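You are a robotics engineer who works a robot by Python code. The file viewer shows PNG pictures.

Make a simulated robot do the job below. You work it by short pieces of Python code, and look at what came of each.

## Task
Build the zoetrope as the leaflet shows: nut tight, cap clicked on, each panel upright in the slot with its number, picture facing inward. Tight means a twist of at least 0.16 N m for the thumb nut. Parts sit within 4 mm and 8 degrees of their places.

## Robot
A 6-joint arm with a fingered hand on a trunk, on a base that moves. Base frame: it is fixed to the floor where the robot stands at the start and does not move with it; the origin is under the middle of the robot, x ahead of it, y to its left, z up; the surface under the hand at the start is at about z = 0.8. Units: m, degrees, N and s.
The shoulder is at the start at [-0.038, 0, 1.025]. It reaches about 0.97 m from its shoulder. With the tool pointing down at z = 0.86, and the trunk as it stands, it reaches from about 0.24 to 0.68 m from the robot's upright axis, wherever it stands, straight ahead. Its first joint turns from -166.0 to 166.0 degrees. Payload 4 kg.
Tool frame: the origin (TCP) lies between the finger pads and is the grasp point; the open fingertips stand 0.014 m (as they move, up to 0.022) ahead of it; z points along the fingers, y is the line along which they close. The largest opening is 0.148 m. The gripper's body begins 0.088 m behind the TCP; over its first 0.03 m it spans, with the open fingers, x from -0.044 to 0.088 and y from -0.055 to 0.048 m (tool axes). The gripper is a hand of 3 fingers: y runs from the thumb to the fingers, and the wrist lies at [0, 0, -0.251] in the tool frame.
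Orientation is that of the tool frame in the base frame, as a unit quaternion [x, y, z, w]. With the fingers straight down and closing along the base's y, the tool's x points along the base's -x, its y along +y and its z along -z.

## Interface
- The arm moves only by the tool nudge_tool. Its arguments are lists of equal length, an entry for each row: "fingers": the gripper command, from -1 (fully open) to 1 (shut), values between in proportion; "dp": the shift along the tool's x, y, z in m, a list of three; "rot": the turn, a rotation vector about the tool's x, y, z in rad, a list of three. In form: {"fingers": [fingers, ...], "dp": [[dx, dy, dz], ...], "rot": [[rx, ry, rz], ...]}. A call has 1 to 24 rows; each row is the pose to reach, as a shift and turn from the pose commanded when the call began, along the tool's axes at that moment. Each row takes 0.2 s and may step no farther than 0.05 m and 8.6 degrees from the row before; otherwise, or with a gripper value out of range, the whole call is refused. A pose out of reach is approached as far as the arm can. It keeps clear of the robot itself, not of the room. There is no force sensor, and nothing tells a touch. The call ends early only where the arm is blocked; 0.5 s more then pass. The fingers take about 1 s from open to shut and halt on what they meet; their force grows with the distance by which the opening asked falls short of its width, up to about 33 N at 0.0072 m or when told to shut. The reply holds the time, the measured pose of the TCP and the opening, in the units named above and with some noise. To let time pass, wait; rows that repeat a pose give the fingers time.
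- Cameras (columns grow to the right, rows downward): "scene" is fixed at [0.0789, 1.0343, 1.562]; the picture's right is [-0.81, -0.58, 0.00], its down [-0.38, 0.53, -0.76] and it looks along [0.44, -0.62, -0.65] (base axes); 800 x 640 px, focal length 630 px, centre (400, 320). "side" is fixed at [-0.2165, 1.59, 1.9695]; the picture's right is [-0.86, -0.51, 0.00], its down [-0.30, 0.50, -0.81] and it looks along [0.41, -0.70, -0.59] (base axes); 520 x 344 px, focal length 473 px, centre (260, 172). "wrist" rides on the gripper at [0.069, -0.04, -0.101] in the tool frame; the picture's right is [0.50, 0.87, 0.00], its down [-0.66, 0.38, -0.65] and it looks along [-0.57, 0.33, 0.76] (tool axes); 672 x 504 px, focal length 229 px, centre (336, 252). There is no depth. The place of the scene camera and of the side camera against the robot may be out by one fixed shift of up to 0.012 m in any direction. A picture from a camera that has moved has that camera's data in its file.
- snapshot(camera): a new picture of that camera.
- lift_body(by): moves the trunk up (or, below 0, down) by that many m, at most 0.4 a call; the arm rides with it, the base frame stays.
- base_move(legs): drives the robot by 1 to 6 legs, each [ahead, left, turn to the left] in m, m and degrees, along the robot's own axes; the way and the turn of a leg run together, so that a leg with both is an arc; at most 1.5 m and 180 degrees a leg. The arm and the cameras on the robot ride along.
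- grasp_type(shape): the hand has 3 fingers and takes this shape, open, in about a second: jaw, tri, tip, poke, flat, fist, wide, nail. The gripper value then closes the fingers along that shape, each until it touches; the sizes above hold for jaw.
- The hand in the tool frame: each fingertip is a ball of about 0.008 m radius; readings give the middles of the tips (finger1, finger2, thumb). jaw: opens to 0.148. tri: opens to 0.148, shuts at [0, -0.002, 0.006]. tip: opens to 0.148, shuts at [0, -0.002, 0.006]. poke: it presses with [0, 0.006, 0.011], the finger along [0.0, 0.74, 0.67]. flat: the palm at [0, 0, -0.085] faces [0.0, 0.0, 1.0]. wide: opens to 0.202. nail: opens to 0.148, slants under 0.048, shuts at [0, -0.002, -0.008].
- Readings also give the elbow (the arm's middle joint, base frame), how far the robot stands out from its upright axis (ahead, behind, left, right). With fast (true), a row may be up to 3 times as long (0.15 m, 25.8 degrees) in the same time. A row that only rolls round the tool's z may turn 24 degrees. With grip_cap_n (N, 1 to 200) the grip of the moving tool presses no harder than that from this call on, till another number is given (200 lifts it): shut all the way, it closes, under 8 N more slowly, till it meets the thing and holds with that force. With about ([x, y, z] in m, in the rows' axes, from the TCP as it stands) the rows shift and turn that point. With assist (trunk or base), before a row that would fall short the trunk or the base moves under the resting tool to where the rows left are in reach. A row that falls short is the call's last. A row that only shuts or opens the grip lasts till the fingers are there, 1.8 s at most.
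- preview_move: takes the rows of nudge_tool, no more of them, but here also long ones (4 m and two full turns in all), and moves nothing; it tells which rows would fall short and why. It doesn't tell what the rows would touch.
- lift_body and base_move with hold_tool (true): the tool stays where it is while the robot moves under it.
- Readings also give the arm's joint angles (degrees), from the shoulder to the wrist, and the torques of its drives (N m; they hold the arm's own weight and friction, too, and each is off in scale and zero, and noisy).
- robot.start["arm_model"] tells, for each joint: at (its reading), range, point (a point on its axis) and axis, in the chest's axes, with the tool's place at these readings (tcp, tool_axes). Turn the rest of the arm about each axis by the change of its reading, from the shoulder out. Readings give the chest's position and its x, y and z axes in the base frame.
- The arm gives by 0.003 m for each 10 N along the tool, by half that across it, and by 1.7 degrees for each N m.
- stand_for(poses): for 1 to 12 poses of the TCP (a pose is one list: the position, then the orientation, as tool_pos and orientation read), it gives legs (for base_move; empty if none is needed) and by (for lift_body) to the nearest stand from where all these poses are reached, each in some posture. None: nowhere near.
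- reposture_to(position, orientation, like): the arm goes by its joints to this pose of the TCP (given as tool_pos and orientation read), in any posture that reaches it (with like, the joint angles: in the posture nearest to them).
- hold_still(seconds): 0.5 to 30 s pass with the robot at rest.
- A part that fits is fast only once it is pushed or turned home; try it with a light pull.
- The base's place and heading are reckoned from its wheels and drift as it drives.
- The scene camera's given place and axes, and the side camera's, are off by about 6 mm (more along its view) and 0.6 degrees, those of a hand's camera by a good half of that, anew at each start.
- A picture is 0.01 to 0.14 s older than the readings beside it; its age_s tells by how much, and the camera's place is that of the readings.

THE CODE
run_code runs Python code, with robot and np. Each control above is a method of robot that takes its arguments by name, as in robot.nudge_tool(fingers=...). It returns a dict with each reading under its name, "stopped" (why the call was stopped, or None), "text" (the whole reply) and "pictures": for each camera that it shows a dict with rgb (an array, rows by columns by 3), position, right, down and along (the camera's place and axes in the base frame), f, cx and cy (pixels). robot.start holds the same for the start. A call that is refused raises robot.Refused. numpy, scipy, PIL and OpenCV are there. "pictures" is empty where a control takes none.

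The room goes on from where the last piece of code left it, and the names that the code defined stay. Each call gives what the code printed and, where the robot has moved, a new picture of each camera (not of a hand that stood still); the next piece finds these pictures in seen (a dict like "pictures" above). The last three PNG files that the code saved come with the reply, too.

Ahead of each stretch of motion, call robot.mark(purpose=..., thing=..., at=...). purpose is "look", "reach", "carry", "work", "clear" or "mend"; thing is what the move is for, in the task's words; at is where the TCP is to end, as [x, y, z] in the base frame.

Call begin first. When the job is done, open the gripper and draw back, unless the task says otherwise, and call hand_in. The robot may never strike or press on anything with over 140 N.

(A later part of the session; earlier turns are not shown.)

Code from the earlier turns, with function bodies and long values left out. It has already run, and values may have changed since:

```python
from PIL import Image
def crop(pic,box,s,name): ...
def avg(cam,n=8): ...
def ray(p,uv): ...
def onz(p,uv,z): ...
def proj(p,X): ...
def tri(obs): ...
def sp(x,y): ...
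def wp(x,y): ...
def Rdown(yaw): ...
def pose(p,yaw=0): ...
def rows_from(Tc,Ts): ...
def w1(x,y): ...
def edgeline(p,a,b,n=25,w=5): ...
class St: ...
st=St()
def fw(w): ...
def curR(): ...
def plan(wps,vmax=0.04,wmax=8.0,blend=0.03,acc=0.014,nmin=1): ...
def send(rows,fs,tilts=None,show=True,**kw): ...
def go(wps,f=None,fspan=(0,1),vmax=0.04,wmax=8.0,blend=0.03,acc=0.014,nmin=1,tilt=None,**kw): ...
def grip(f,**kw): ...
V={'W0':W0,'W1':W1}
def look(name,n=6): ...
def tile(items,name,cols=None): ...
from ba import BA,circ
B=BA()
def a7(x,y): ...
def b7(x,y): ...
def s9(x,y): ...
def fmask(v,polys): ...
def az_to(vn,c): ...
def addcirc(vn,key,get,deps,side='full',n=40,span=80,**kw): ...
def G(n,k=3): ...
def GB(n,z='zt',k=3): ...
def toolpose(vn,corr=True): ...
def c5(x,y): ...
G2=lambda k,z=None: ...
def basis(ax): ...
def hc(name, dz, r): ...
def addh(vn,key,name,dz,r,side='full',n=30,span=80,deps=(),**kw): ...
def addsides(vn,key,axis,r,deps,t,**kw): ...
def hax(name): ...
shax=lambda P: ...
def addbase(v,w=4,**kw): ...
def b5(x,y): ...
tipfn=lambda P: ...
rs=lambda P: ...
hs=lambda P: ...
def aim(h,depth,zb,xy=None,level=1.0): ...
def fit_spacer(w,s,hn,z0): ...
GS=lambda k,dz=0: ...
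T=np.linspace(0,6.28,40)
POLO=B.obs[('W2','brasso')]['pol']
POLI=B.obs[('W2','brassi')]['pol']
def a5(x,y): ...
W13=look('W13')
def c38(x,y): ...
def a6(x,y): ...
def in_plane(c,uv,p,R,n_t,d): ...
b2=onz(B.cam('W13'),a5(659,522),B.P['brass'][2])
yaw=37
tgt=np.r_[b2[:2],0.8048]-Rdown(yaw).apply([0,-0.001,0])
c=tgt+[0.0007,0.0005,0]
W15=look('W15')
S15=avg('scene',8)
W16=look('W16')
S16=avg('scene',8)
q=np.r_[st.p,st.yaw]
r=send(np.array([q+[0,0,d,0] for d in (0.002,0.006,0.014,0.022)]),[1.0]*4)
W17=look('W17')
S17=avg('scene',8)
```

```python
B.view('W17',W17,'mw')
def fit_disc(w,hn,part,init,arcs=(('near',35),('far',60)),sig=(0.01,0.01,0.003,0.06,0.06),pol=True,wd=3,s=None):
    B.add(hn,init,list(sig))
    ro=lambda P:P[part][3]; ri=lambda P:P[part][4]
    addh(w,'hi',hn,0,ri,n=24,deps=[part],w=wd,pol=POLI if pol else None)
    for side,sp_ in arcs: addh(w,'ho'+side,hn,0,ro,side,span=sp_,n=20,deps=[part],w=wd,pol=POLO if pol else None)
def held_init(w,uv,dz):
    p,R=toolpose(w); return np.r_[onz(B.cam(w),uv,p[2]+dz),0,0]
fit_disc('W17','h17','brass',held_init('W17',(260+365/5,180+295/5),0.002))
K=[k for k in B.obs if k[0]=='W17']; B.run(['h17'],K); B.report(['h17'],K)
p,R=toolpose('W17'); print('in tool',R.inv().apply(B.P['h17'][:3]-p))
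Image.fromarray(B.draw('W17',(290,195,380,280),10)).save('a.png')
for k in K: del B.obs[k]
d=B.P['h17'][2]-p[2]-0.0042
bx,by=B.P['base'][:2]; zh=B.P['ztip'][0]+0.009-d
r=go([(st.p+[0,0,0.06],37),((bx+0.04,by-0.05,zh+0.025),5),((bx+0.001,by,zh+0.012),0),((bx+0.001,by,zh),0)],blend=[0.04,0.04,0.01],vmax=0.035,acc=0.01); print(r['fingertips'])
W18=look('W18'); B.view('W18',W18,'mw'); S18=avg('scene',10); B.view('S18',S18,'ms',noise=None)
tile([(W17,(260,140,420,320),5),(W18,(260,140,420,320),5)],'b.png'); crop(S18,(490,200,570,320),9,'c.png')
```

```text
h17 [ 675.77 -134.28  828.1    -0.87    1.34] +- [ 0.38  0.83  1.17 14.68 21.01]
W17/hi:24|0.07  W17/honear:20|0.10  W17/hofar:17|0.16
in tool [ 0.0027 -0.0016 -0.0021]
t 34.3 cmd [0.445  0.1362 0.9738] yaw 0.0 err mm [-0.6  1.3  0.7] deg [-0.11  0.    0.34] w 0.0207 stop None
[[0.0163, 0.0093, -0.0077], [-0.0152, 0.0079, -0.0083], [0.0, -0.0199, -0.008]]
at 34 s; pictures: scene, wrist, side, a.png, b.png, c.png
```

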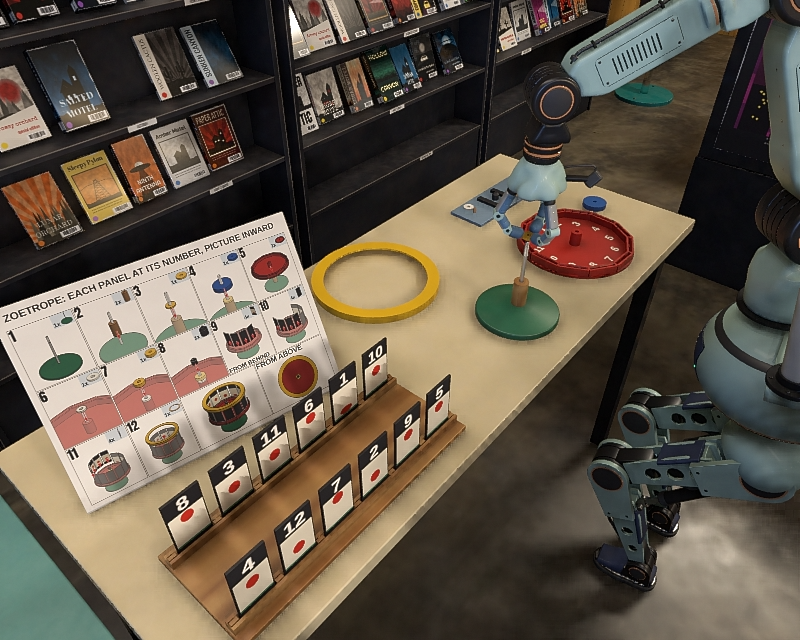

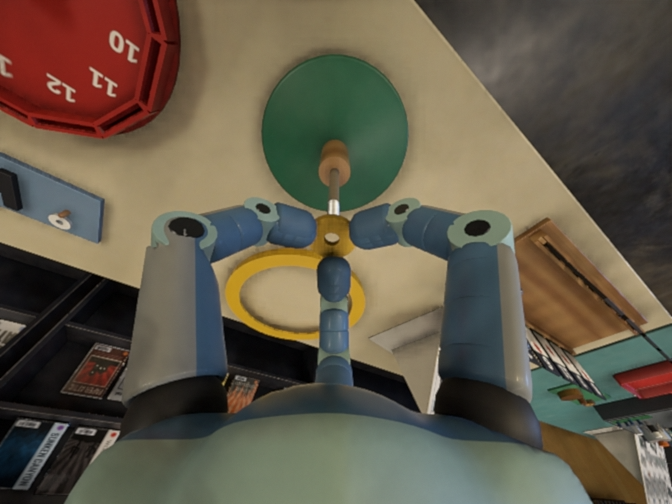

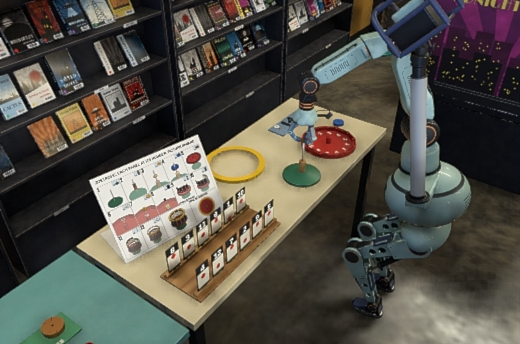

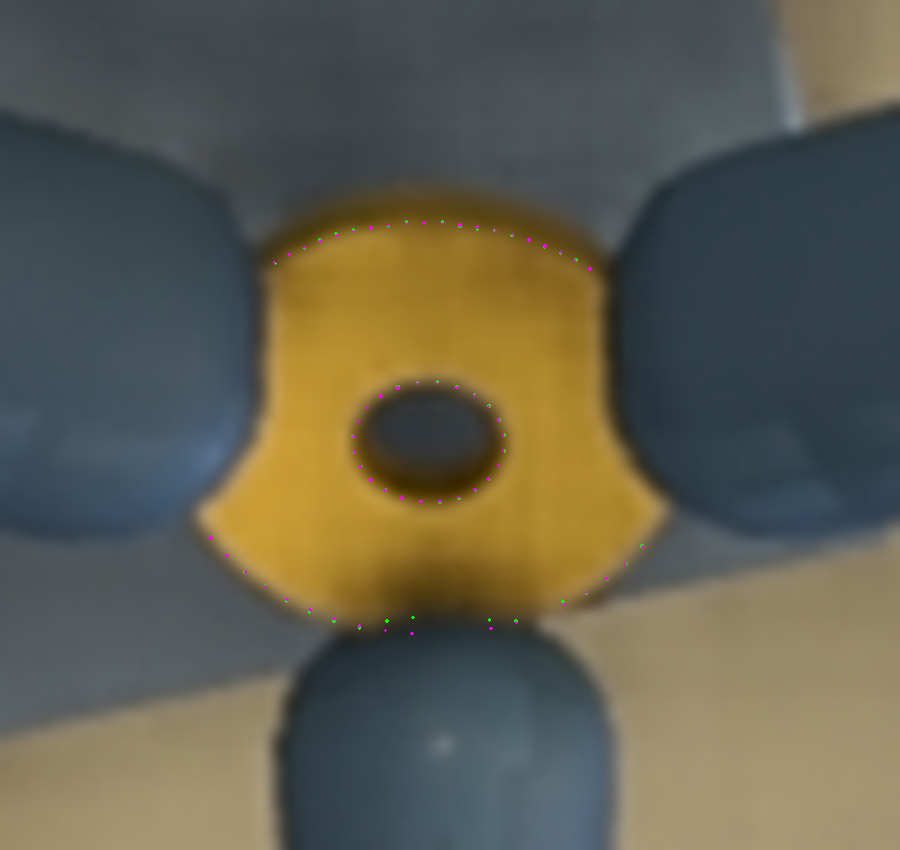

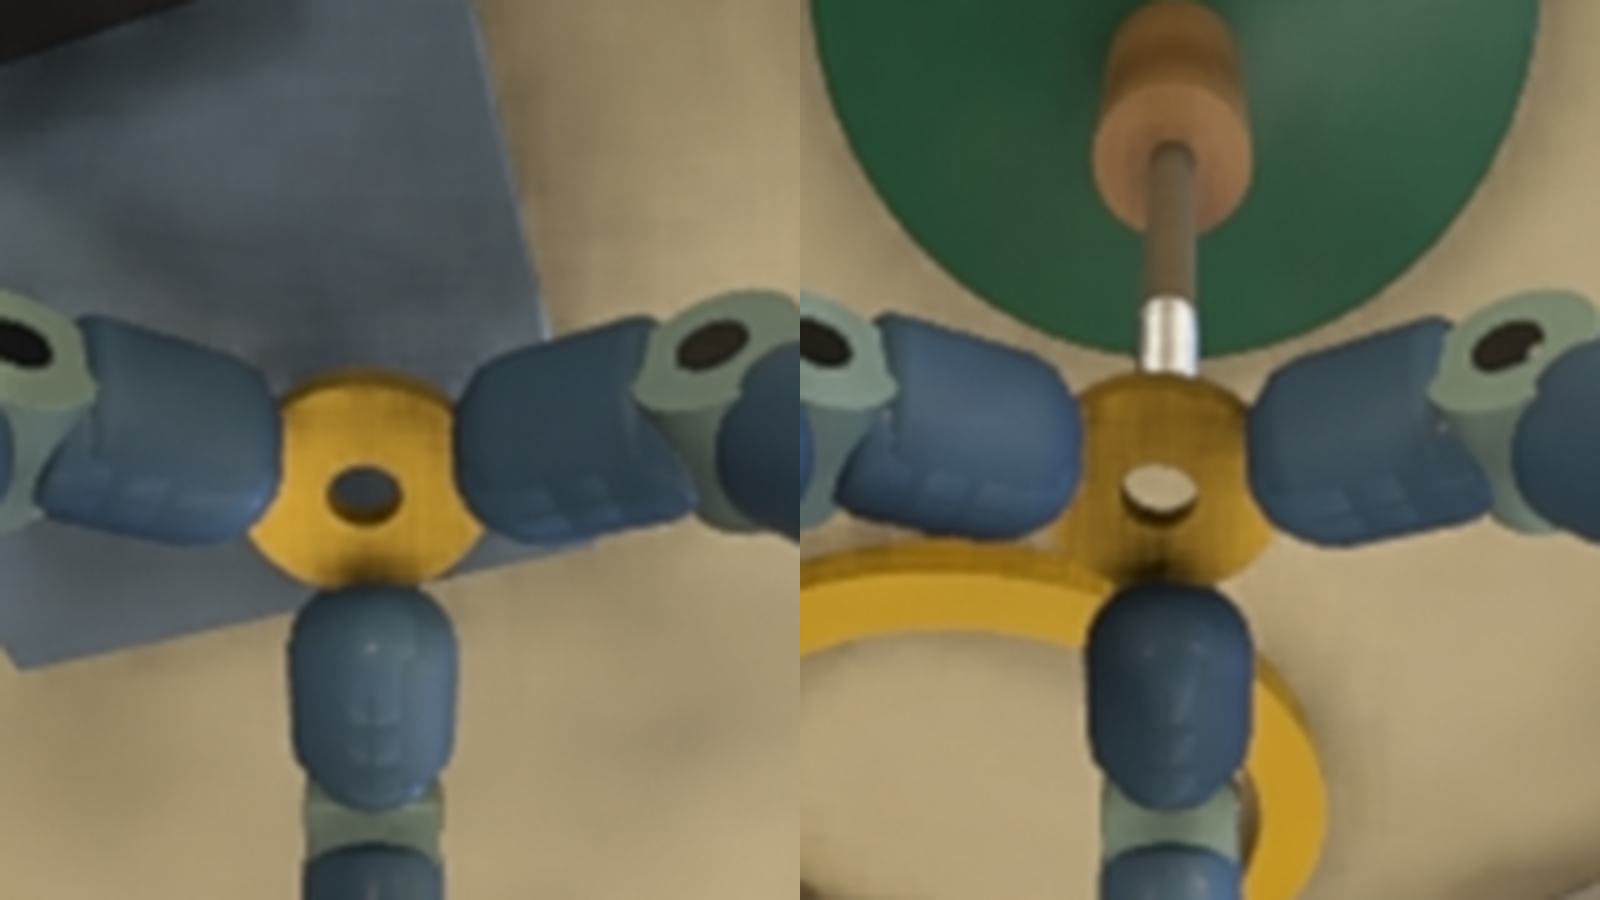

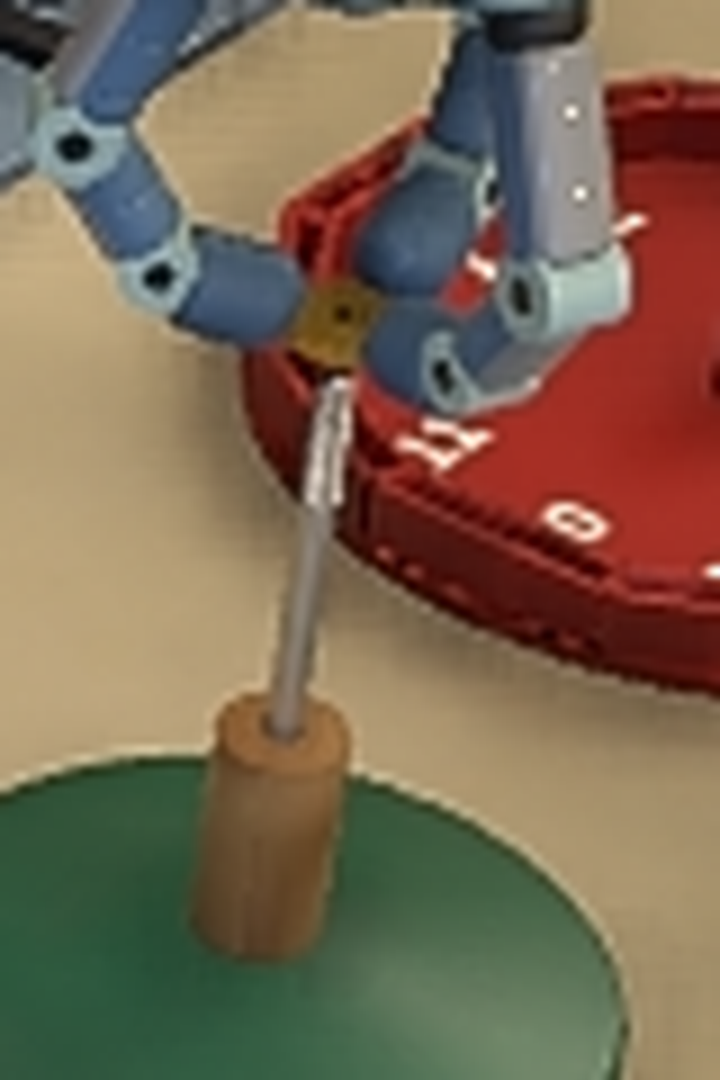

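```python
def addstand(w,spacer=True,zs=(0.89,0.925),keepv=170):
    addcirc(w,'base_f',G('base'),['base'],'far',w=3,keep=lambda uv:~((uv[:,1]>keepv)&(abs(uv[:,0]-334)<28))&(uv[:,1]<200))
    addcirc(w,'base_t',G('base'),['base'],'near',w=3,span=70,sig=1.0)
    if spacer:
        addcirc(w,'spt',GS(3),['base','zsp','spacer','spo'],'far',w=3,keep=lambda uv:abs(uv[:,0]-334)>8)
        addcirc(w,'spb',GS(3,0.05),['base','zsp','spacer','spo'],'near',w=3,span=70,n=20)
    addsides(w,'sh',shax,lambda P:P['rsh'][0],['base','rsh'],np.linspace(*zs,10),w=2.5)
addstand('W18',zs=(0.905,0.925))
addcirc('W18','whiteo',G('white'),['white'],'full',n=20,w=3,pol=POLO)
addcirc('W18','ring_in',G('ring',4),['ring'],'near',w=3,keep=lambda uv:(uv[:,0]<312))
addcirc('W18','ring_of',G('ring',3),['ring'],'far',w=3,keep=lambda uv:(uv[:,0]<312))
addcirc('S18','spb',GS(3,0.05),['base','zsp','spacer','spo'],'near',w=2,span=70,n=10)
addsides('S18','sps',lambda P:(np.r_[P['base'][:2]+P['spo'],0],np.array([0,0,1.])),rs,['base','spo','spacer'],np.linspace(0.832,0.87,10),w=2)
fit_disc('W18','h18','brass',held_init('W18',(260+360/5,140+495/5),0.001),arcs=(),pol=False,wd=2)
addh('W18','hb','h18',0.004,lambda P:P['brass'][3],'near',span=35,n=16,deps=['brass'],w=2)
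addh('W18','hf','h18',0,lambda P:P['brass'][3],'far',span=70,n=24,deps=['brass'],w=2,keep=lambda uv:(uv[:,0]>345))
g=S18['f32'].sum(2); sub=g[232:238,525:532]; wt=np.clip(np.median(sub)*0.9-sub,0,None); yy,xx=np.mgrid[232:238,525:532]+.5; hs_=((wt*xx).sum()/wt.sum(),(wt*yy).sum()/wt.sum()); print(hs_)
B.point('S18','h18',hs_,0.25)
B.run(ws=(None,2,1.5)); B.report(['mw','n_W18','zt','base','ztip','zsp','spo','rsh','h18'],keys=[k for k in B.obs if k[0] in('W18','S18')])
p,R=toolpose('W18'); print('in tool',R.inv().apply(B.P['h18'][:3]-p),p-st.p); aim(B.P['h18'],0.004,B.P['ztip'][0])
Image.fromarray(B.draw('W18',(290,140,380,280),9)).save('a.png'); Image.fromarray(B.draw('S18',(505,220,550,310),13,[circ(*B.P['h18'][:3],0.014,T),circ(*B.P['base'][:2],B.P['ztip'][0],0.0038,T)])).save('b.png')
```

```text
(np.float64(528.4416454081634), np.float64(234.88690476190476))
mw [ 2.1   0.55  0.08 -0.74 -2.55 -0.83] +- [0.47 1.02 1.13 0.99 0.94 1.03]
n_W18 [ 0.76 -0.04  0.01 -0.26 -0.9   2.02] +- [0.23 0.22 0.25 0.89 0.93 0.8 ]
zt [800.48] +- [1.47]
base [443.7  136.43 811.27  79.45] +- [0.56 0.5  1.45 0.12]
ztip [963.46] +- [1.55]
zsp [877.77] +- [1.45]
spo [-0.25 -0.01] +- [0.14 0.09]
rsh [3.9  3.44 3.29] +- [0.05 0.28 0.14]
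h18 [443.62 135.59 974.58  -5.82 -47.27] +- [ 0.65  0.55  1.47 27.94 22.7 ]
W18/base_f:21|0.09  W18/base_t:34|0.13  W18/spt:24|0.16  W18/spb:20|0.05  W18/sh1:9|0.25  W18/sh-1:10|0.06  W18/whiteo:20|0.12  W18/ring_in:22|0.09  W18/ring_of:23|0.65  S18/spb:10|0.35  S18/sps1:10|0.12  S18/sps-1:10|0.28  W18/hi:20|0.25  W18/hb:16|0.05  W18/hf:6|0.05  S18/h18:2|0.56
in tool [-0.     -0.0008  0.0002] [-0.0014  0.0001  0.001 ]
mouth off mm [-0.06 -0.65  7.13] lean deg [-0.33 -2.71]
at 34 s; pictures: a.png, b.png
```

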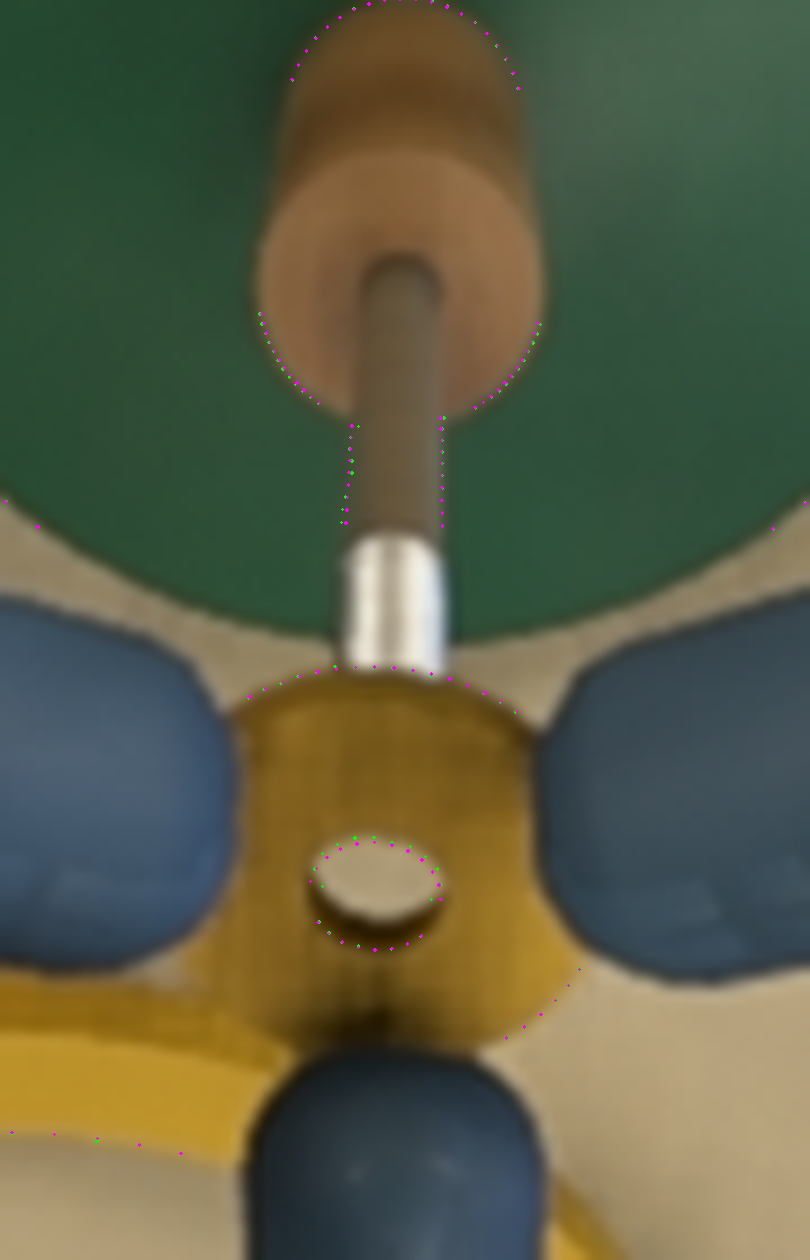

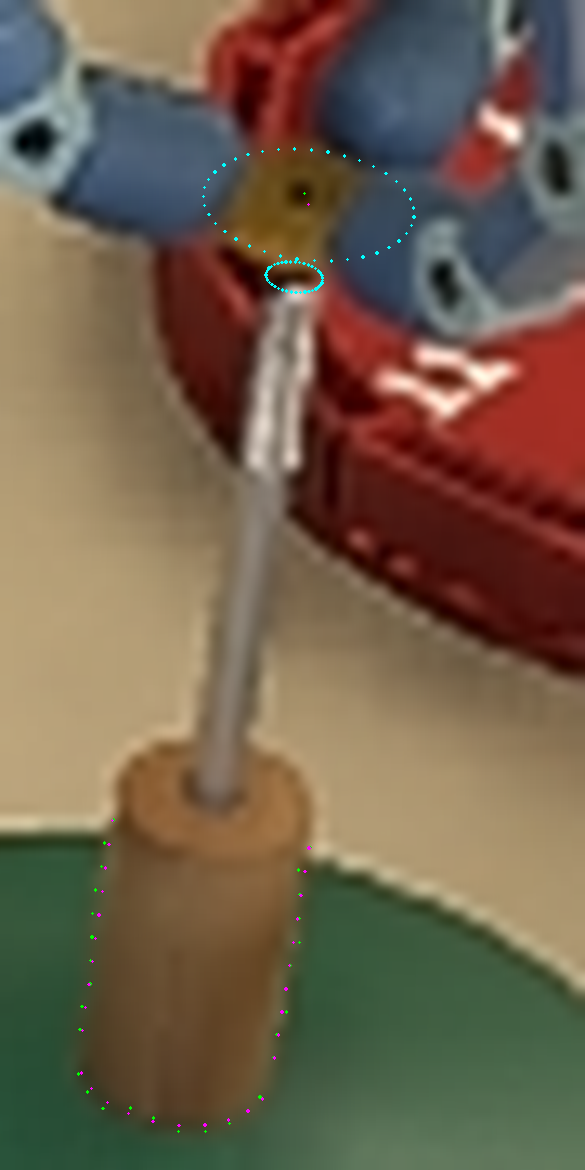

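```python
for k in [k for k in B.obs if k[0]=='W18' and k[1] in('hi','hb','hf')]: del B.obs[k]
B.add('tb',[0.003],0.001); B.pri['h18']=(B.P['h18']*[1,1,1,0,0],np.array([0.01,0.01,0.003,0.2,0.2]))
tb=lambda P:P['tb'][0]
addh('W18','hi','h18',0,lambda P:P['brass'][4],'near',span=65,n=16,deps=['brass'],w=2)
addh('W18','hi2','h18',tb,lambda P:P['brass'][4],'far',span=55,n=16,deps=['brass','tb'],w=2)
addh('W18','hi3','h18',0,lambda P:P['brass'][4],'far',span=55,n=16,deps=['brass'],w=1.2,pol=POLI)
addh('W18','hb','h18',tb,lambda P:P['brass'][3],'near',span=38,n=20,deps=['brass','tb'],w=2)
addh('W18','hf','h18',0,lambda P:P['brass'][3],'far',span=70,n=40,deps=['brass'],w=2,keep=lambda uv:(uv[:,0]>345))
K=[k for k in B.obs if 'h18' in B.obs[k]['deps']]; B.run(['h18','tb'],K,ws=(None,1.2,1.2)); B.report(['h18','tb'],K)
p,R=toolpose('W18'); print('in tool',R.inv().apply(B.P['h18'][:3]-p)); aim(B.P['h18'],0.003,B.P['ztip'][0])
Image.fromarray(B.draw('W18',(300,205,370,265),16)).save('a.png')
```

```text
h18 [443.67 135.6  974.23 -34.55 -79.85] +- [ 0.31  0.18  0.46 17.17 18.62]
tb [3.42] +- [0.17]
S18/h18:2|0.62  W18/hi:16|0.18  W18/hi2:16|0.09  W18/hi3:16|0.13  W18/hb:20|0.07  W18/hf:10|0.07
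in tool [-0.0001 -0.0008  0.0006]
mouth off mm [ 0.07 -0.59  7.78] lean deg [-1.98 -4.57]
at 34 s; pictures: a.png
```

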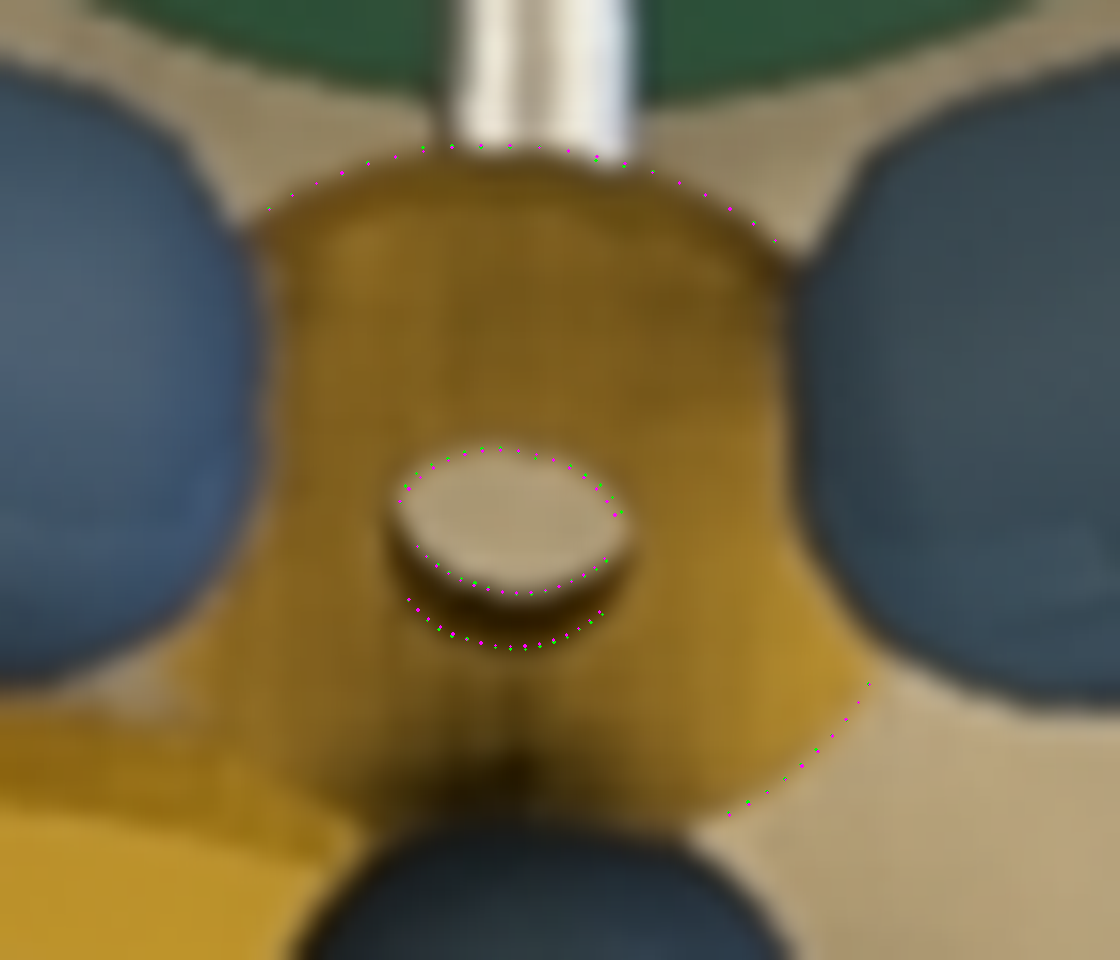

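```python
p,tl=aim(B.P['h18'],0.0033,B.P['ztip'][0]+0.003,level=0.85)
r=go([(p,0)],tilt=tl,acc=0.01,nmin=3)
def relook(n,ns=10):
    w='W%d'%n; s='S%d'%n
    look(w); B.view(w,V[w],'mw'); V[s]=avg('scene',ns); B.view(s,V[s],'ms',noise=None); return w,s
def carry_over(h,w0,w1):
    """pose of a held part in view w1, if it kept its place in the hand since w0"""
    p0,R0=toolpose(w0); p1,R1=toolpose(w1); dR=R1*R0.inv(); ax=dR.apply([h[3],h[4],1.])
    return np.r_[p1+dR.apply(h[:3]-p0),ax[:2]/ax[2]]
def fit_thin(w,hn,part,init,tbn,zsig=0.0005,far=lambda uv:abs(uv[:,0]-333)>12):
    B.add(hn,init,[0.005,0.005,zsig,0.1,0.1]); tb=lambda P:P[tbn][0]
    addh(w,'hi',hn,0,lambda P:P[part][4],'near',span=65,n=16,deps=[part],w=2)
    addh(w,'hi3',hn,0,lambda P:P[part][4],'far',span=55,n=16,deps=[part],w=1.2,pol=POLI)
    addh(w,'hb',hn,tb,lambda P:P[part][3],'near',span=38,n=20,deps=[part,tbn],w=2)
    addh(w,'hf',hn,0,lambda P:P[part][3],'far',span=70,n=40,deps=[part],w=2,keep=far)
def keysof(*vs): return [k for k in B.obs if k[0] in vs]
w,s=relook(19); addstand(w,zs=(0.905,0.925)); addcirc(w,'whiteo',G('white'),['white'],'full',n=20,w=3,pol=POLO)
B.run(['n_'+w],keysof(w))
fit_thin(w,'h19','brass',carry_over(B.P['h18'],'W18',w),'tb',far=lambda uv:uv[:,0]>345)
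B.run(['n_'+w,'h19'],keysof(w),ws=(None,1.2,1.2)); B.report(['n_'+w,'h19'],keysof(w)); print(toolpose(w)[0]-st.p)
aim(B.P['h19'],0.0033,B.P['ztip'][0])
Image.fromarray(B.draw(w,(290,140,380,280),9)).save('a.png'); Image.fromarray(B.draw(s,(505,220,550,310),13,[circ(*B.P['h19'][:3],0.014,T),B.P['h19'][:3]])).save('b.png')
```

```text
mouth off mm [ 0.08 -0.56  4.48] lean deg [-1.98 -4.57]
t 35.4 cmd [0.445  0.137  0.9693] yaw 0.0 err mm [-1.9 -0.1  0.1] deg [-0.14 -0.07 -0.11] w 0.0207 stop None
n_W19 [ 0.17 -0.25 -0.67  0.77 -0.07 -0.4 ] +- [0.16 0.13 0.22 0.93 0.99 0.62]
h19 [443.86 135.73 969.12   8.45 -10.1 ] +- [ 0.34  0.2   0.47 25.24 21.62]
W19/base_f:15|0.05  W19/base_t:37|0.11  W19/spt:23|0.20  W19/spb:20|0.06  W19/sh1:7|0.16  W19/sh-1:9|0.04  W19/whiteo:20|0.11  W19/hi:15|0.37  W19/hi3:16|0.10  W19/hb:20|0.28  W19/hf:9|0.05
[-0.001  -0.0004  0.0002]
mouth off mm [ 0.13 -0.67  2.36] lean deg [ 0.48 -0.58]
at 35 s; pictures: scene, wrist, side, a.png, b.png
```

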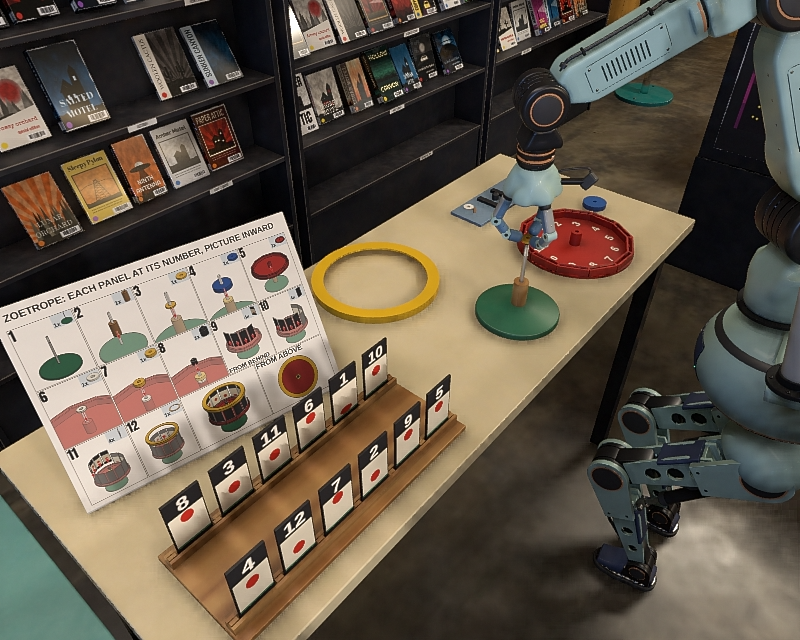

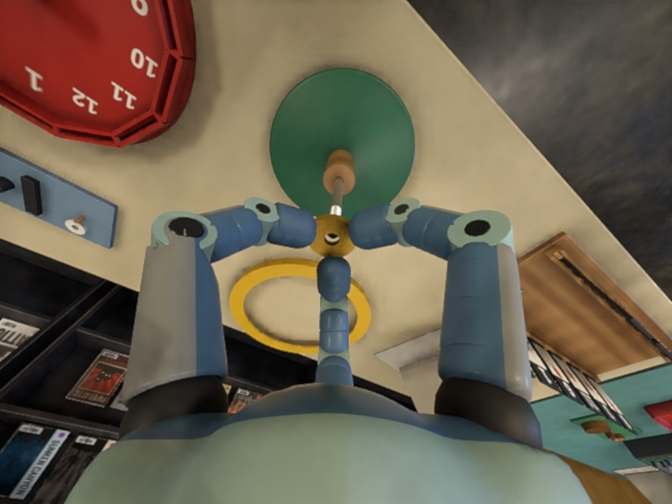

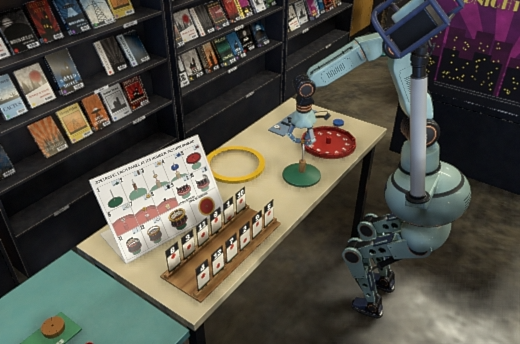

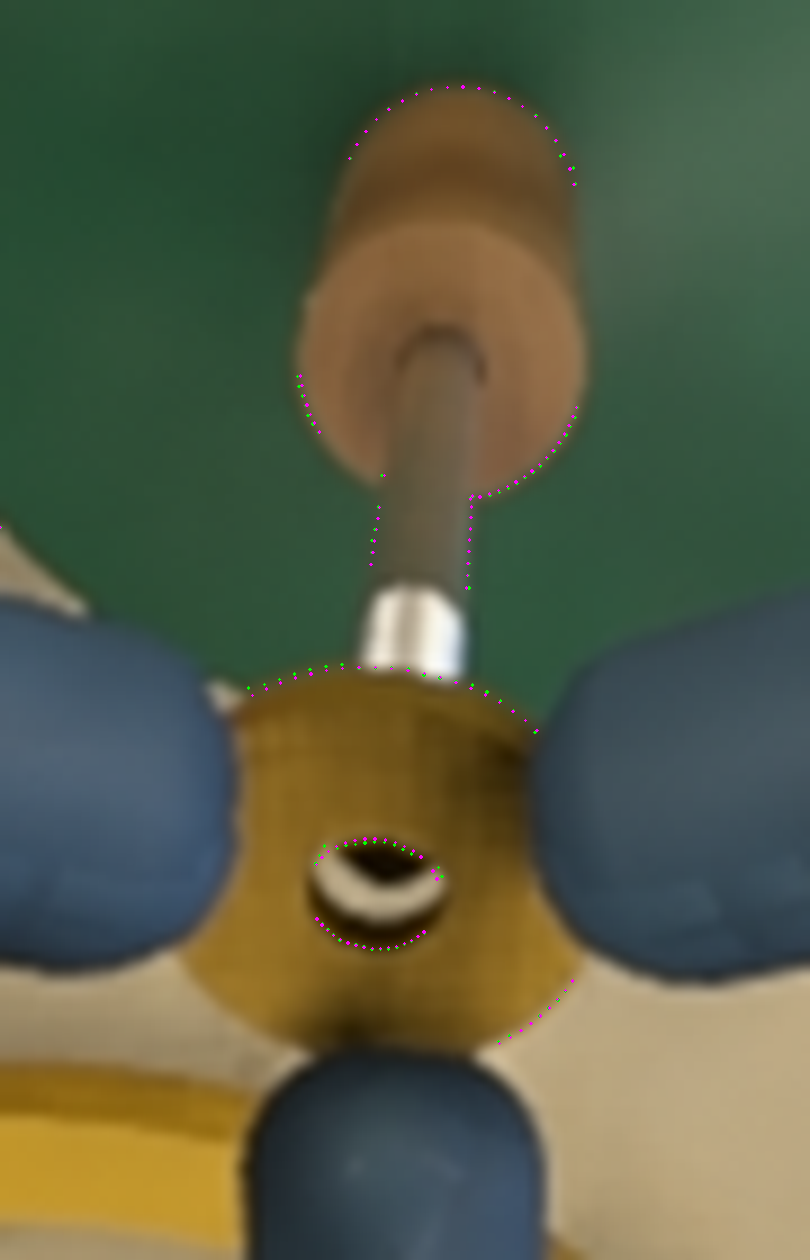

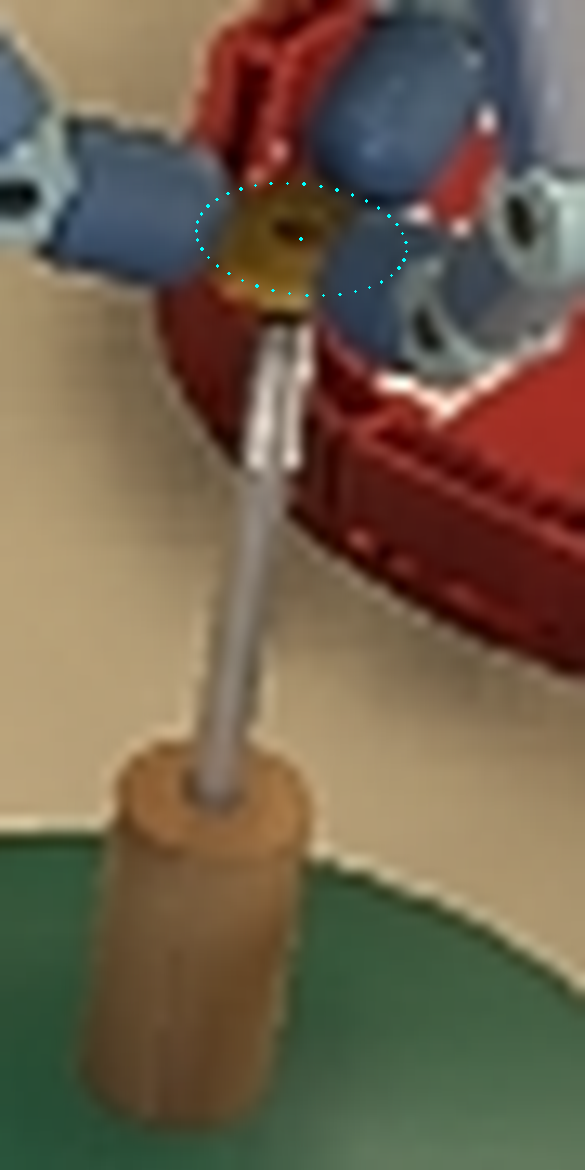

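```python
p,tl=aim(B.P['h19'],0.0033,B.P['ztip'][0]+0.002,level=0)
rows=np.array([np.r_[p+[0,0,dz],0] for dz in (0,-0.002,-0.004,-0.007,-0.012)])
r=send(rows,[1]*len(rows)); print(r['fingertips'],r['joint torques'])
w,s=relook(20)
tile([(V['W19'],(280,170,400,290),6),(V[w],(280,170,400,290),6)],'a.png'); tile([(V['S19'],(500,215,560,310),8),(V[s],(500,215,560,310),8)],'b.png')
```

```text
mouth off mm [ 0.13 -0.67  0.36] lean deg [ 0.48 -0.58]
t 36.8 cmd [0.4448 0.1377 0.9569] yaw 0.0 err mm [ 1.5 -1.4  0.4] deg [-0.03 -0.07 -0.11] w 0.0211 stop None
[[0.0165, 0.0082, -0.0083], [-0.0151, 0.0076, -0.0092], [0.0003, -0.0189, -0.008]] [-0.94, -20.29, 0.21, -5.46, 0.01, 0.48, 0.0]
at 37 s; pictures: scene, wrist, side, a.png, b.png
```

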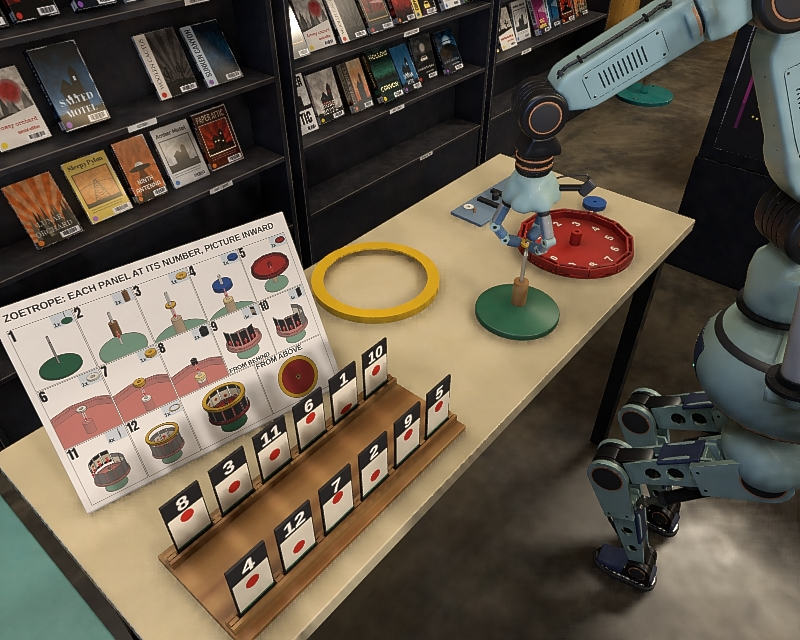

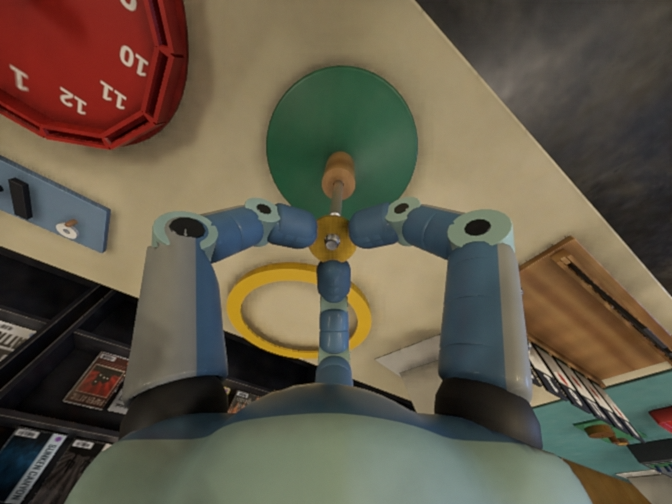

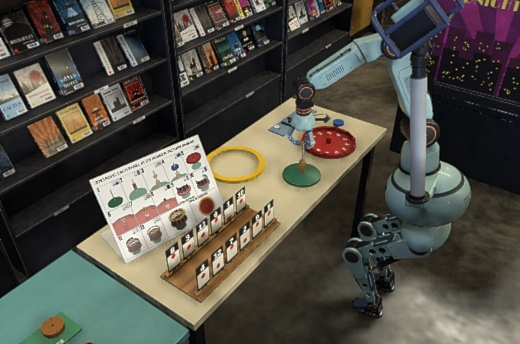

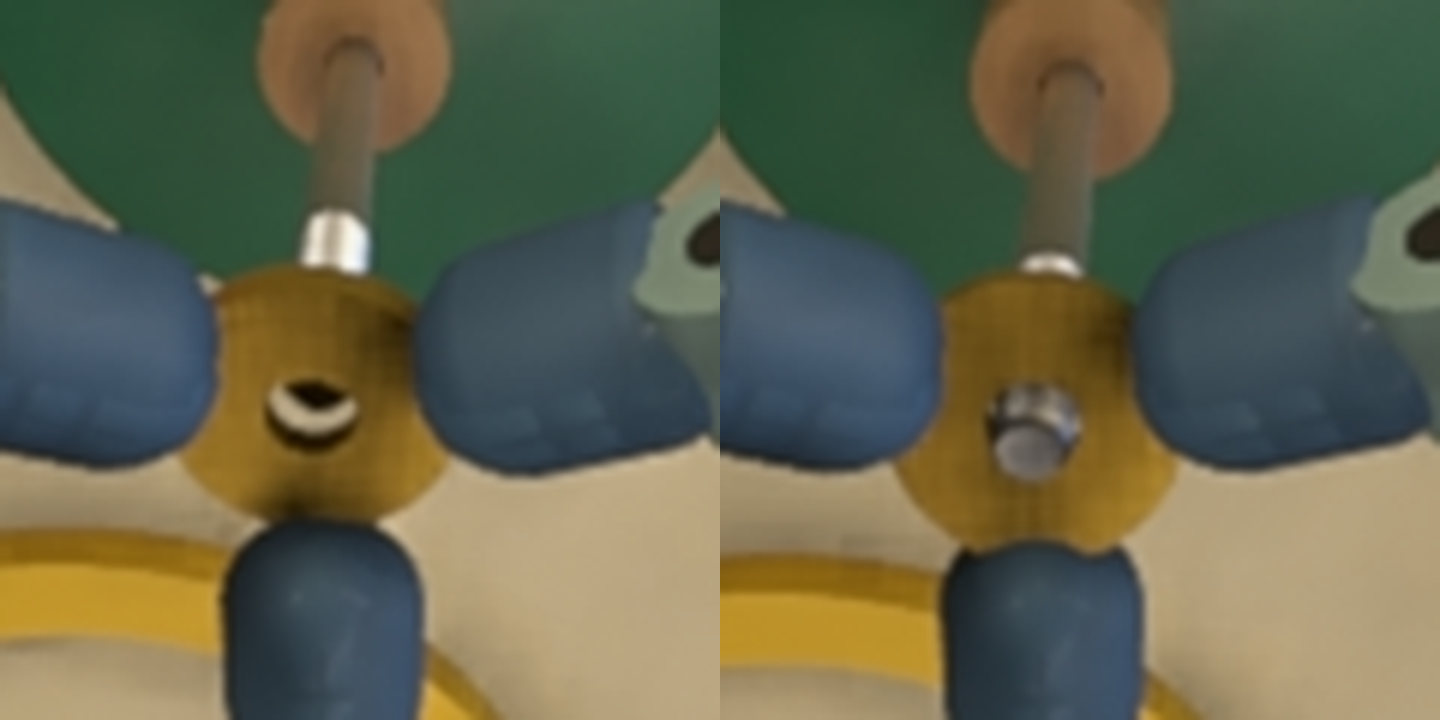

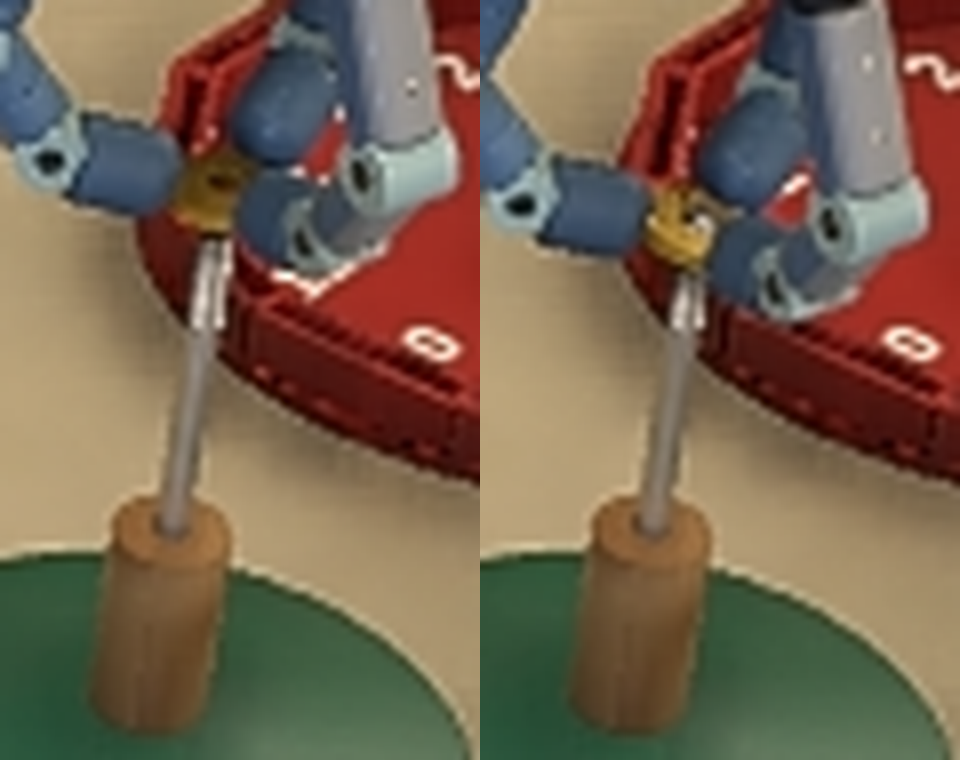

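```python
addstand(w,zs=(0.905,0.922)); addcirc(w,'whiteo',G('white'),['white'],'full',n=20,w=3,pol=POLO)
B.view(w,V[w],'mw',noise=(0.001,0.002))
B.run(['n_'+w],keysof(w))
for v in ['W2','W3','W4','W6','W7','W10','W11','W18','W19','W20']:
    c=V[v]['cmd']; Rc_=c[2]*Rdown(c[1]); p,R=toolpose(v); p2,R2=toolpose(v,False); rd=V[v]['rd']
    print(v,'fit',np.round(1000*(p-c[0]),1),np.round(np.degrees((R*Rc_.inv()).as_rotvec()),2),' cam',np.round(1000*(p2-c[0]),1),np.round(np.degrees((R2*Rc_.inv()).as_rotvec()),2),' read',np.round(1000*(np.array(rd['tool_pos'])-c[0]),1),rd['joint angles'])
print(tri([(B.cam(w),(280+310/6,170+452/6)),(B.cam('W6'),b5(677,596)),(B.cam('W1'),w1(1154,319))]), B.P['base'][:2],B.P['ztip'], proj(B.cam(w),np.r_[B.P['base'][:2],B.P['ztip']]),(280+310/6,170+452/6))
B.add('h20',[*B.P['base'][:2],0.958,-0.1,-0.1],[0.002,0.002,0.004,0.3,0.3])
addh(w,'hb','h20',tb,lambda P:P['brass'][3],'near',span=38,n=20,deps=['brass','tb'],w=3)
addh(w,'hf','h20',0,lambda P:P['brass'][3],'far',span=75,n=40,deps=['brass'],w=4,keep=lambda uv:abs(uv[:,0]-333)>7)
addh(w,'hi','h20',0,lambda P:P['brass'][4],'near',span=80,n=16,deps=['brass'],w=2)
B.run(['h20'],keysof(w),ws=(None,None,1.5)); B.report(['h20'],keysof(w)); aim(B.P['h20'],0.0016,B.P['ztip'][0])
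Image.fromarray(B.draw(w,(300,205,370,270),14)).save('a.png')
```

```text
W2 fit [-1.4 -0.8  0.1] [0.29 0.14 0.09]  cam [-1.3 -0.9 -0. ] [0.29 0.1  0.11]  read [-2.8 -0.9 -0.4] [22.8, 37.8, 0.0, 59.6, 4.6, 72.8, -53.8]
W3 fit [ 0.7  0.  -0.1] [0.28 0.12 0.09]  cam [ 0.9 -0.6  0.1] [0.3  0.1  0.01]  read [-0.6 -1.1  0.3] [22.0, 44.0, 0.0, 61.0, 4.7, 65.2, -53.7]
W4 fit [ 0.2 -0.6 -0.3] [0.27 0.03 0.1 ]  cam [-0.2  0.1 -0.1] [0.27 0.06 0.18]  read [ 0.5 -1.5 -0.9] [25.0, 44.9, 0.0, 59.7, 5.3, 65.8, -56.8]
W6 fit [-0.7  0.2 -0.1] [ 0.08  0.06 -0.01]  cam [-1.1  1.2  0.3] [ 0.09  0.12 -0.02]  read [-0.2  0.7 -0.6] [-35.7, 2.4, 0.0, 98.8, -6.5, 70.1, -52.4]
W7 fit [-2.1 -0.2 -0.6] [ 0.15 -0.06  0.01]  cam [-2.  -0.1 -1. ] [ 0.14 -0.04  0.09]  read [-2.3 -0.3  1.1] [-36.7, 3.0, 0.0, 104.6, -9.6, 62.7, -49.5]
W10 fit [-1.9 -0.4  0.3] [ 0.05  0.07 -0.05]  cam [-1.4 -1.   0.2] [ 0.02  0.03 -0.05]  read [-2.3 -0.8  1. ] [-34.5, 13.2, 0.0, 114.4, -12.0, 42.8, -47.1]
W11 fit [-0.1 -0.4  0.8] [-0.1   0.05  0.13]  cam [ 0.2 -0.5  1.2] [-0.1   0.01  0.17]  read [-0.3 -0.8  1.5] [3.6, 36.9, 0.0, 73.5, 0.8, 58.8, -106.0]
W18 fit [-1.4  0.1  1. ] [-0.07 -0.    0.35]  cam [-2.1  0.2  1. ] [-0.05  0.05  0.24]  read [-0.6  1.3  0.7] [-34.9, 6.4, 0.0, 106.4, -7.3, 58.5, -52.0]
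W19 fit [-1.  -0.4  0.2] [-0.09 -0.03 -0.08]  cam [-1.2 -0.1  0.8] [-0.14 -0.02 -0.06]  read [-1.9 -0.1  0.1] [-36.1, 9.1, 0.0, 103.7, -9.7, 62.4, -49.2]
W20 fit [-0.1 -0.6  0.2] [-0.06 -0.09 -0.11]  cam [-0.6 -0.6  0.3] [-0.14 -0.05 -0.15]  read [ 1.5 -1.4  0.4] [-35.9, 9.9, 0.0, 104.7, -9.8, 60.6, -49.0]
(array([0.4441, 0.1364, 0.9627]), [array([ 0.1, -0.2]), array([-0.2, -0.2]), array([0.1, 0.4])]) [0.4437 0.1364] [0.9635] [332.034  245.3492] (331.6666666666667, 245.33333333333331)
h20 [ 444.64  137.12  958.13 -216.91  -54.44] +- [ 0.37  0.21  0.66 33.57 29.07]
W20/base_f:13|0.11  W20/base_t:40|0.06  W20/spt:24|0.09  W20/spb:20|0.06  W20/sh1:9|0.30  W20/sh-1:10|0.21  W20/whiteo:20|0.08  W20/hb:19|0.29  W20/hf:30|0.12  W20/hi:13|0.19
mouth off mm [ 1.27  0.78 -6.89] lean deg [-12.43  -3.12]
at 37 s; pictures: a.png
```

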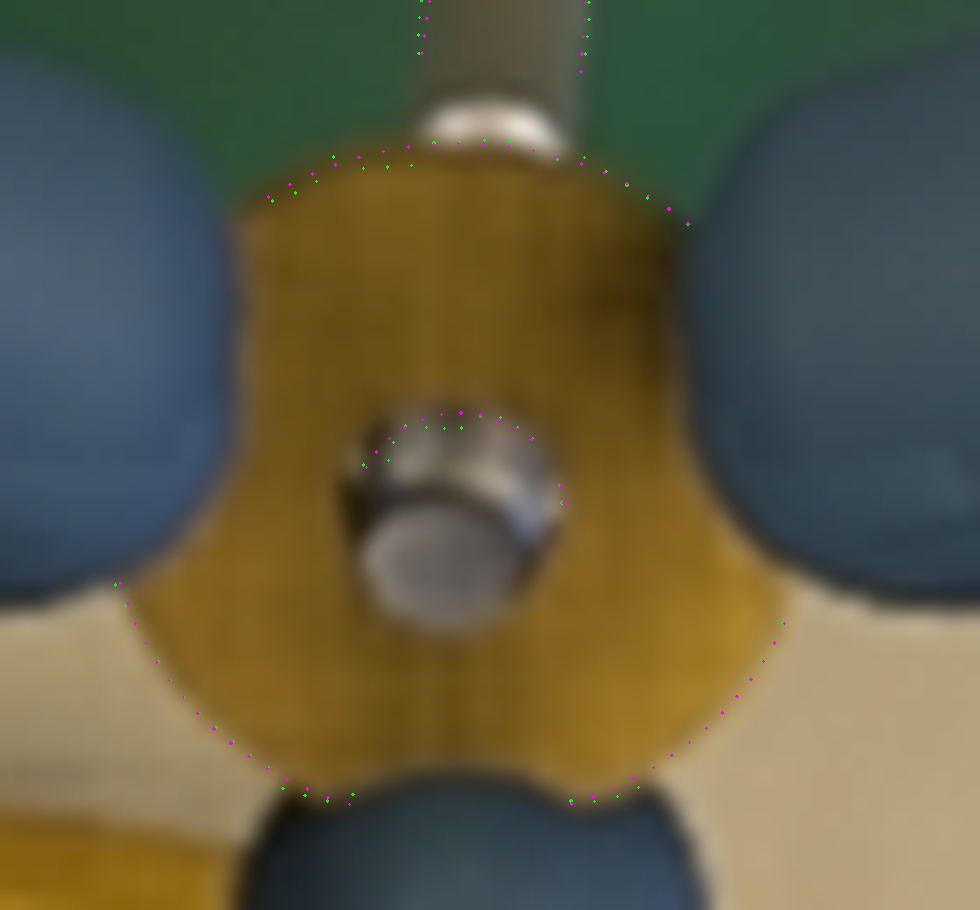

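```python
x,y=st.p[:2]+[-0.0008,-0.0005]
r=go([((x,y,st.p[2]-0.004),0),((x,y,0.8835),0)],vmax=0.02,acc=0.007,blend=0.003); print(r['fingertips'],r['joint torques'])
w,s=relook(21)
crop(V[w],(260,150,420,400),5,'a.png'); crop(V[s],(480,225,570,320),9,'b.png')
```

```text
t 38.3 cmd [0.444  0.1372 0.8835] yaw 0.0 err mm [-0.2  0.1  1.5] deg [-0.25 -0.07  0.01] w 0.0211 stop None
[[0.0162, 0.0082, -0.0086], [-0.0168, 0.0094, -0.0083], [-0.0001, -0.017, -0.0076]] [-1.42, -20.89, 0.4, -2.94, 0.14, 0.62, -0.06]
at 38 s; pictures: scene, wrist, side, a.png, b.png
```

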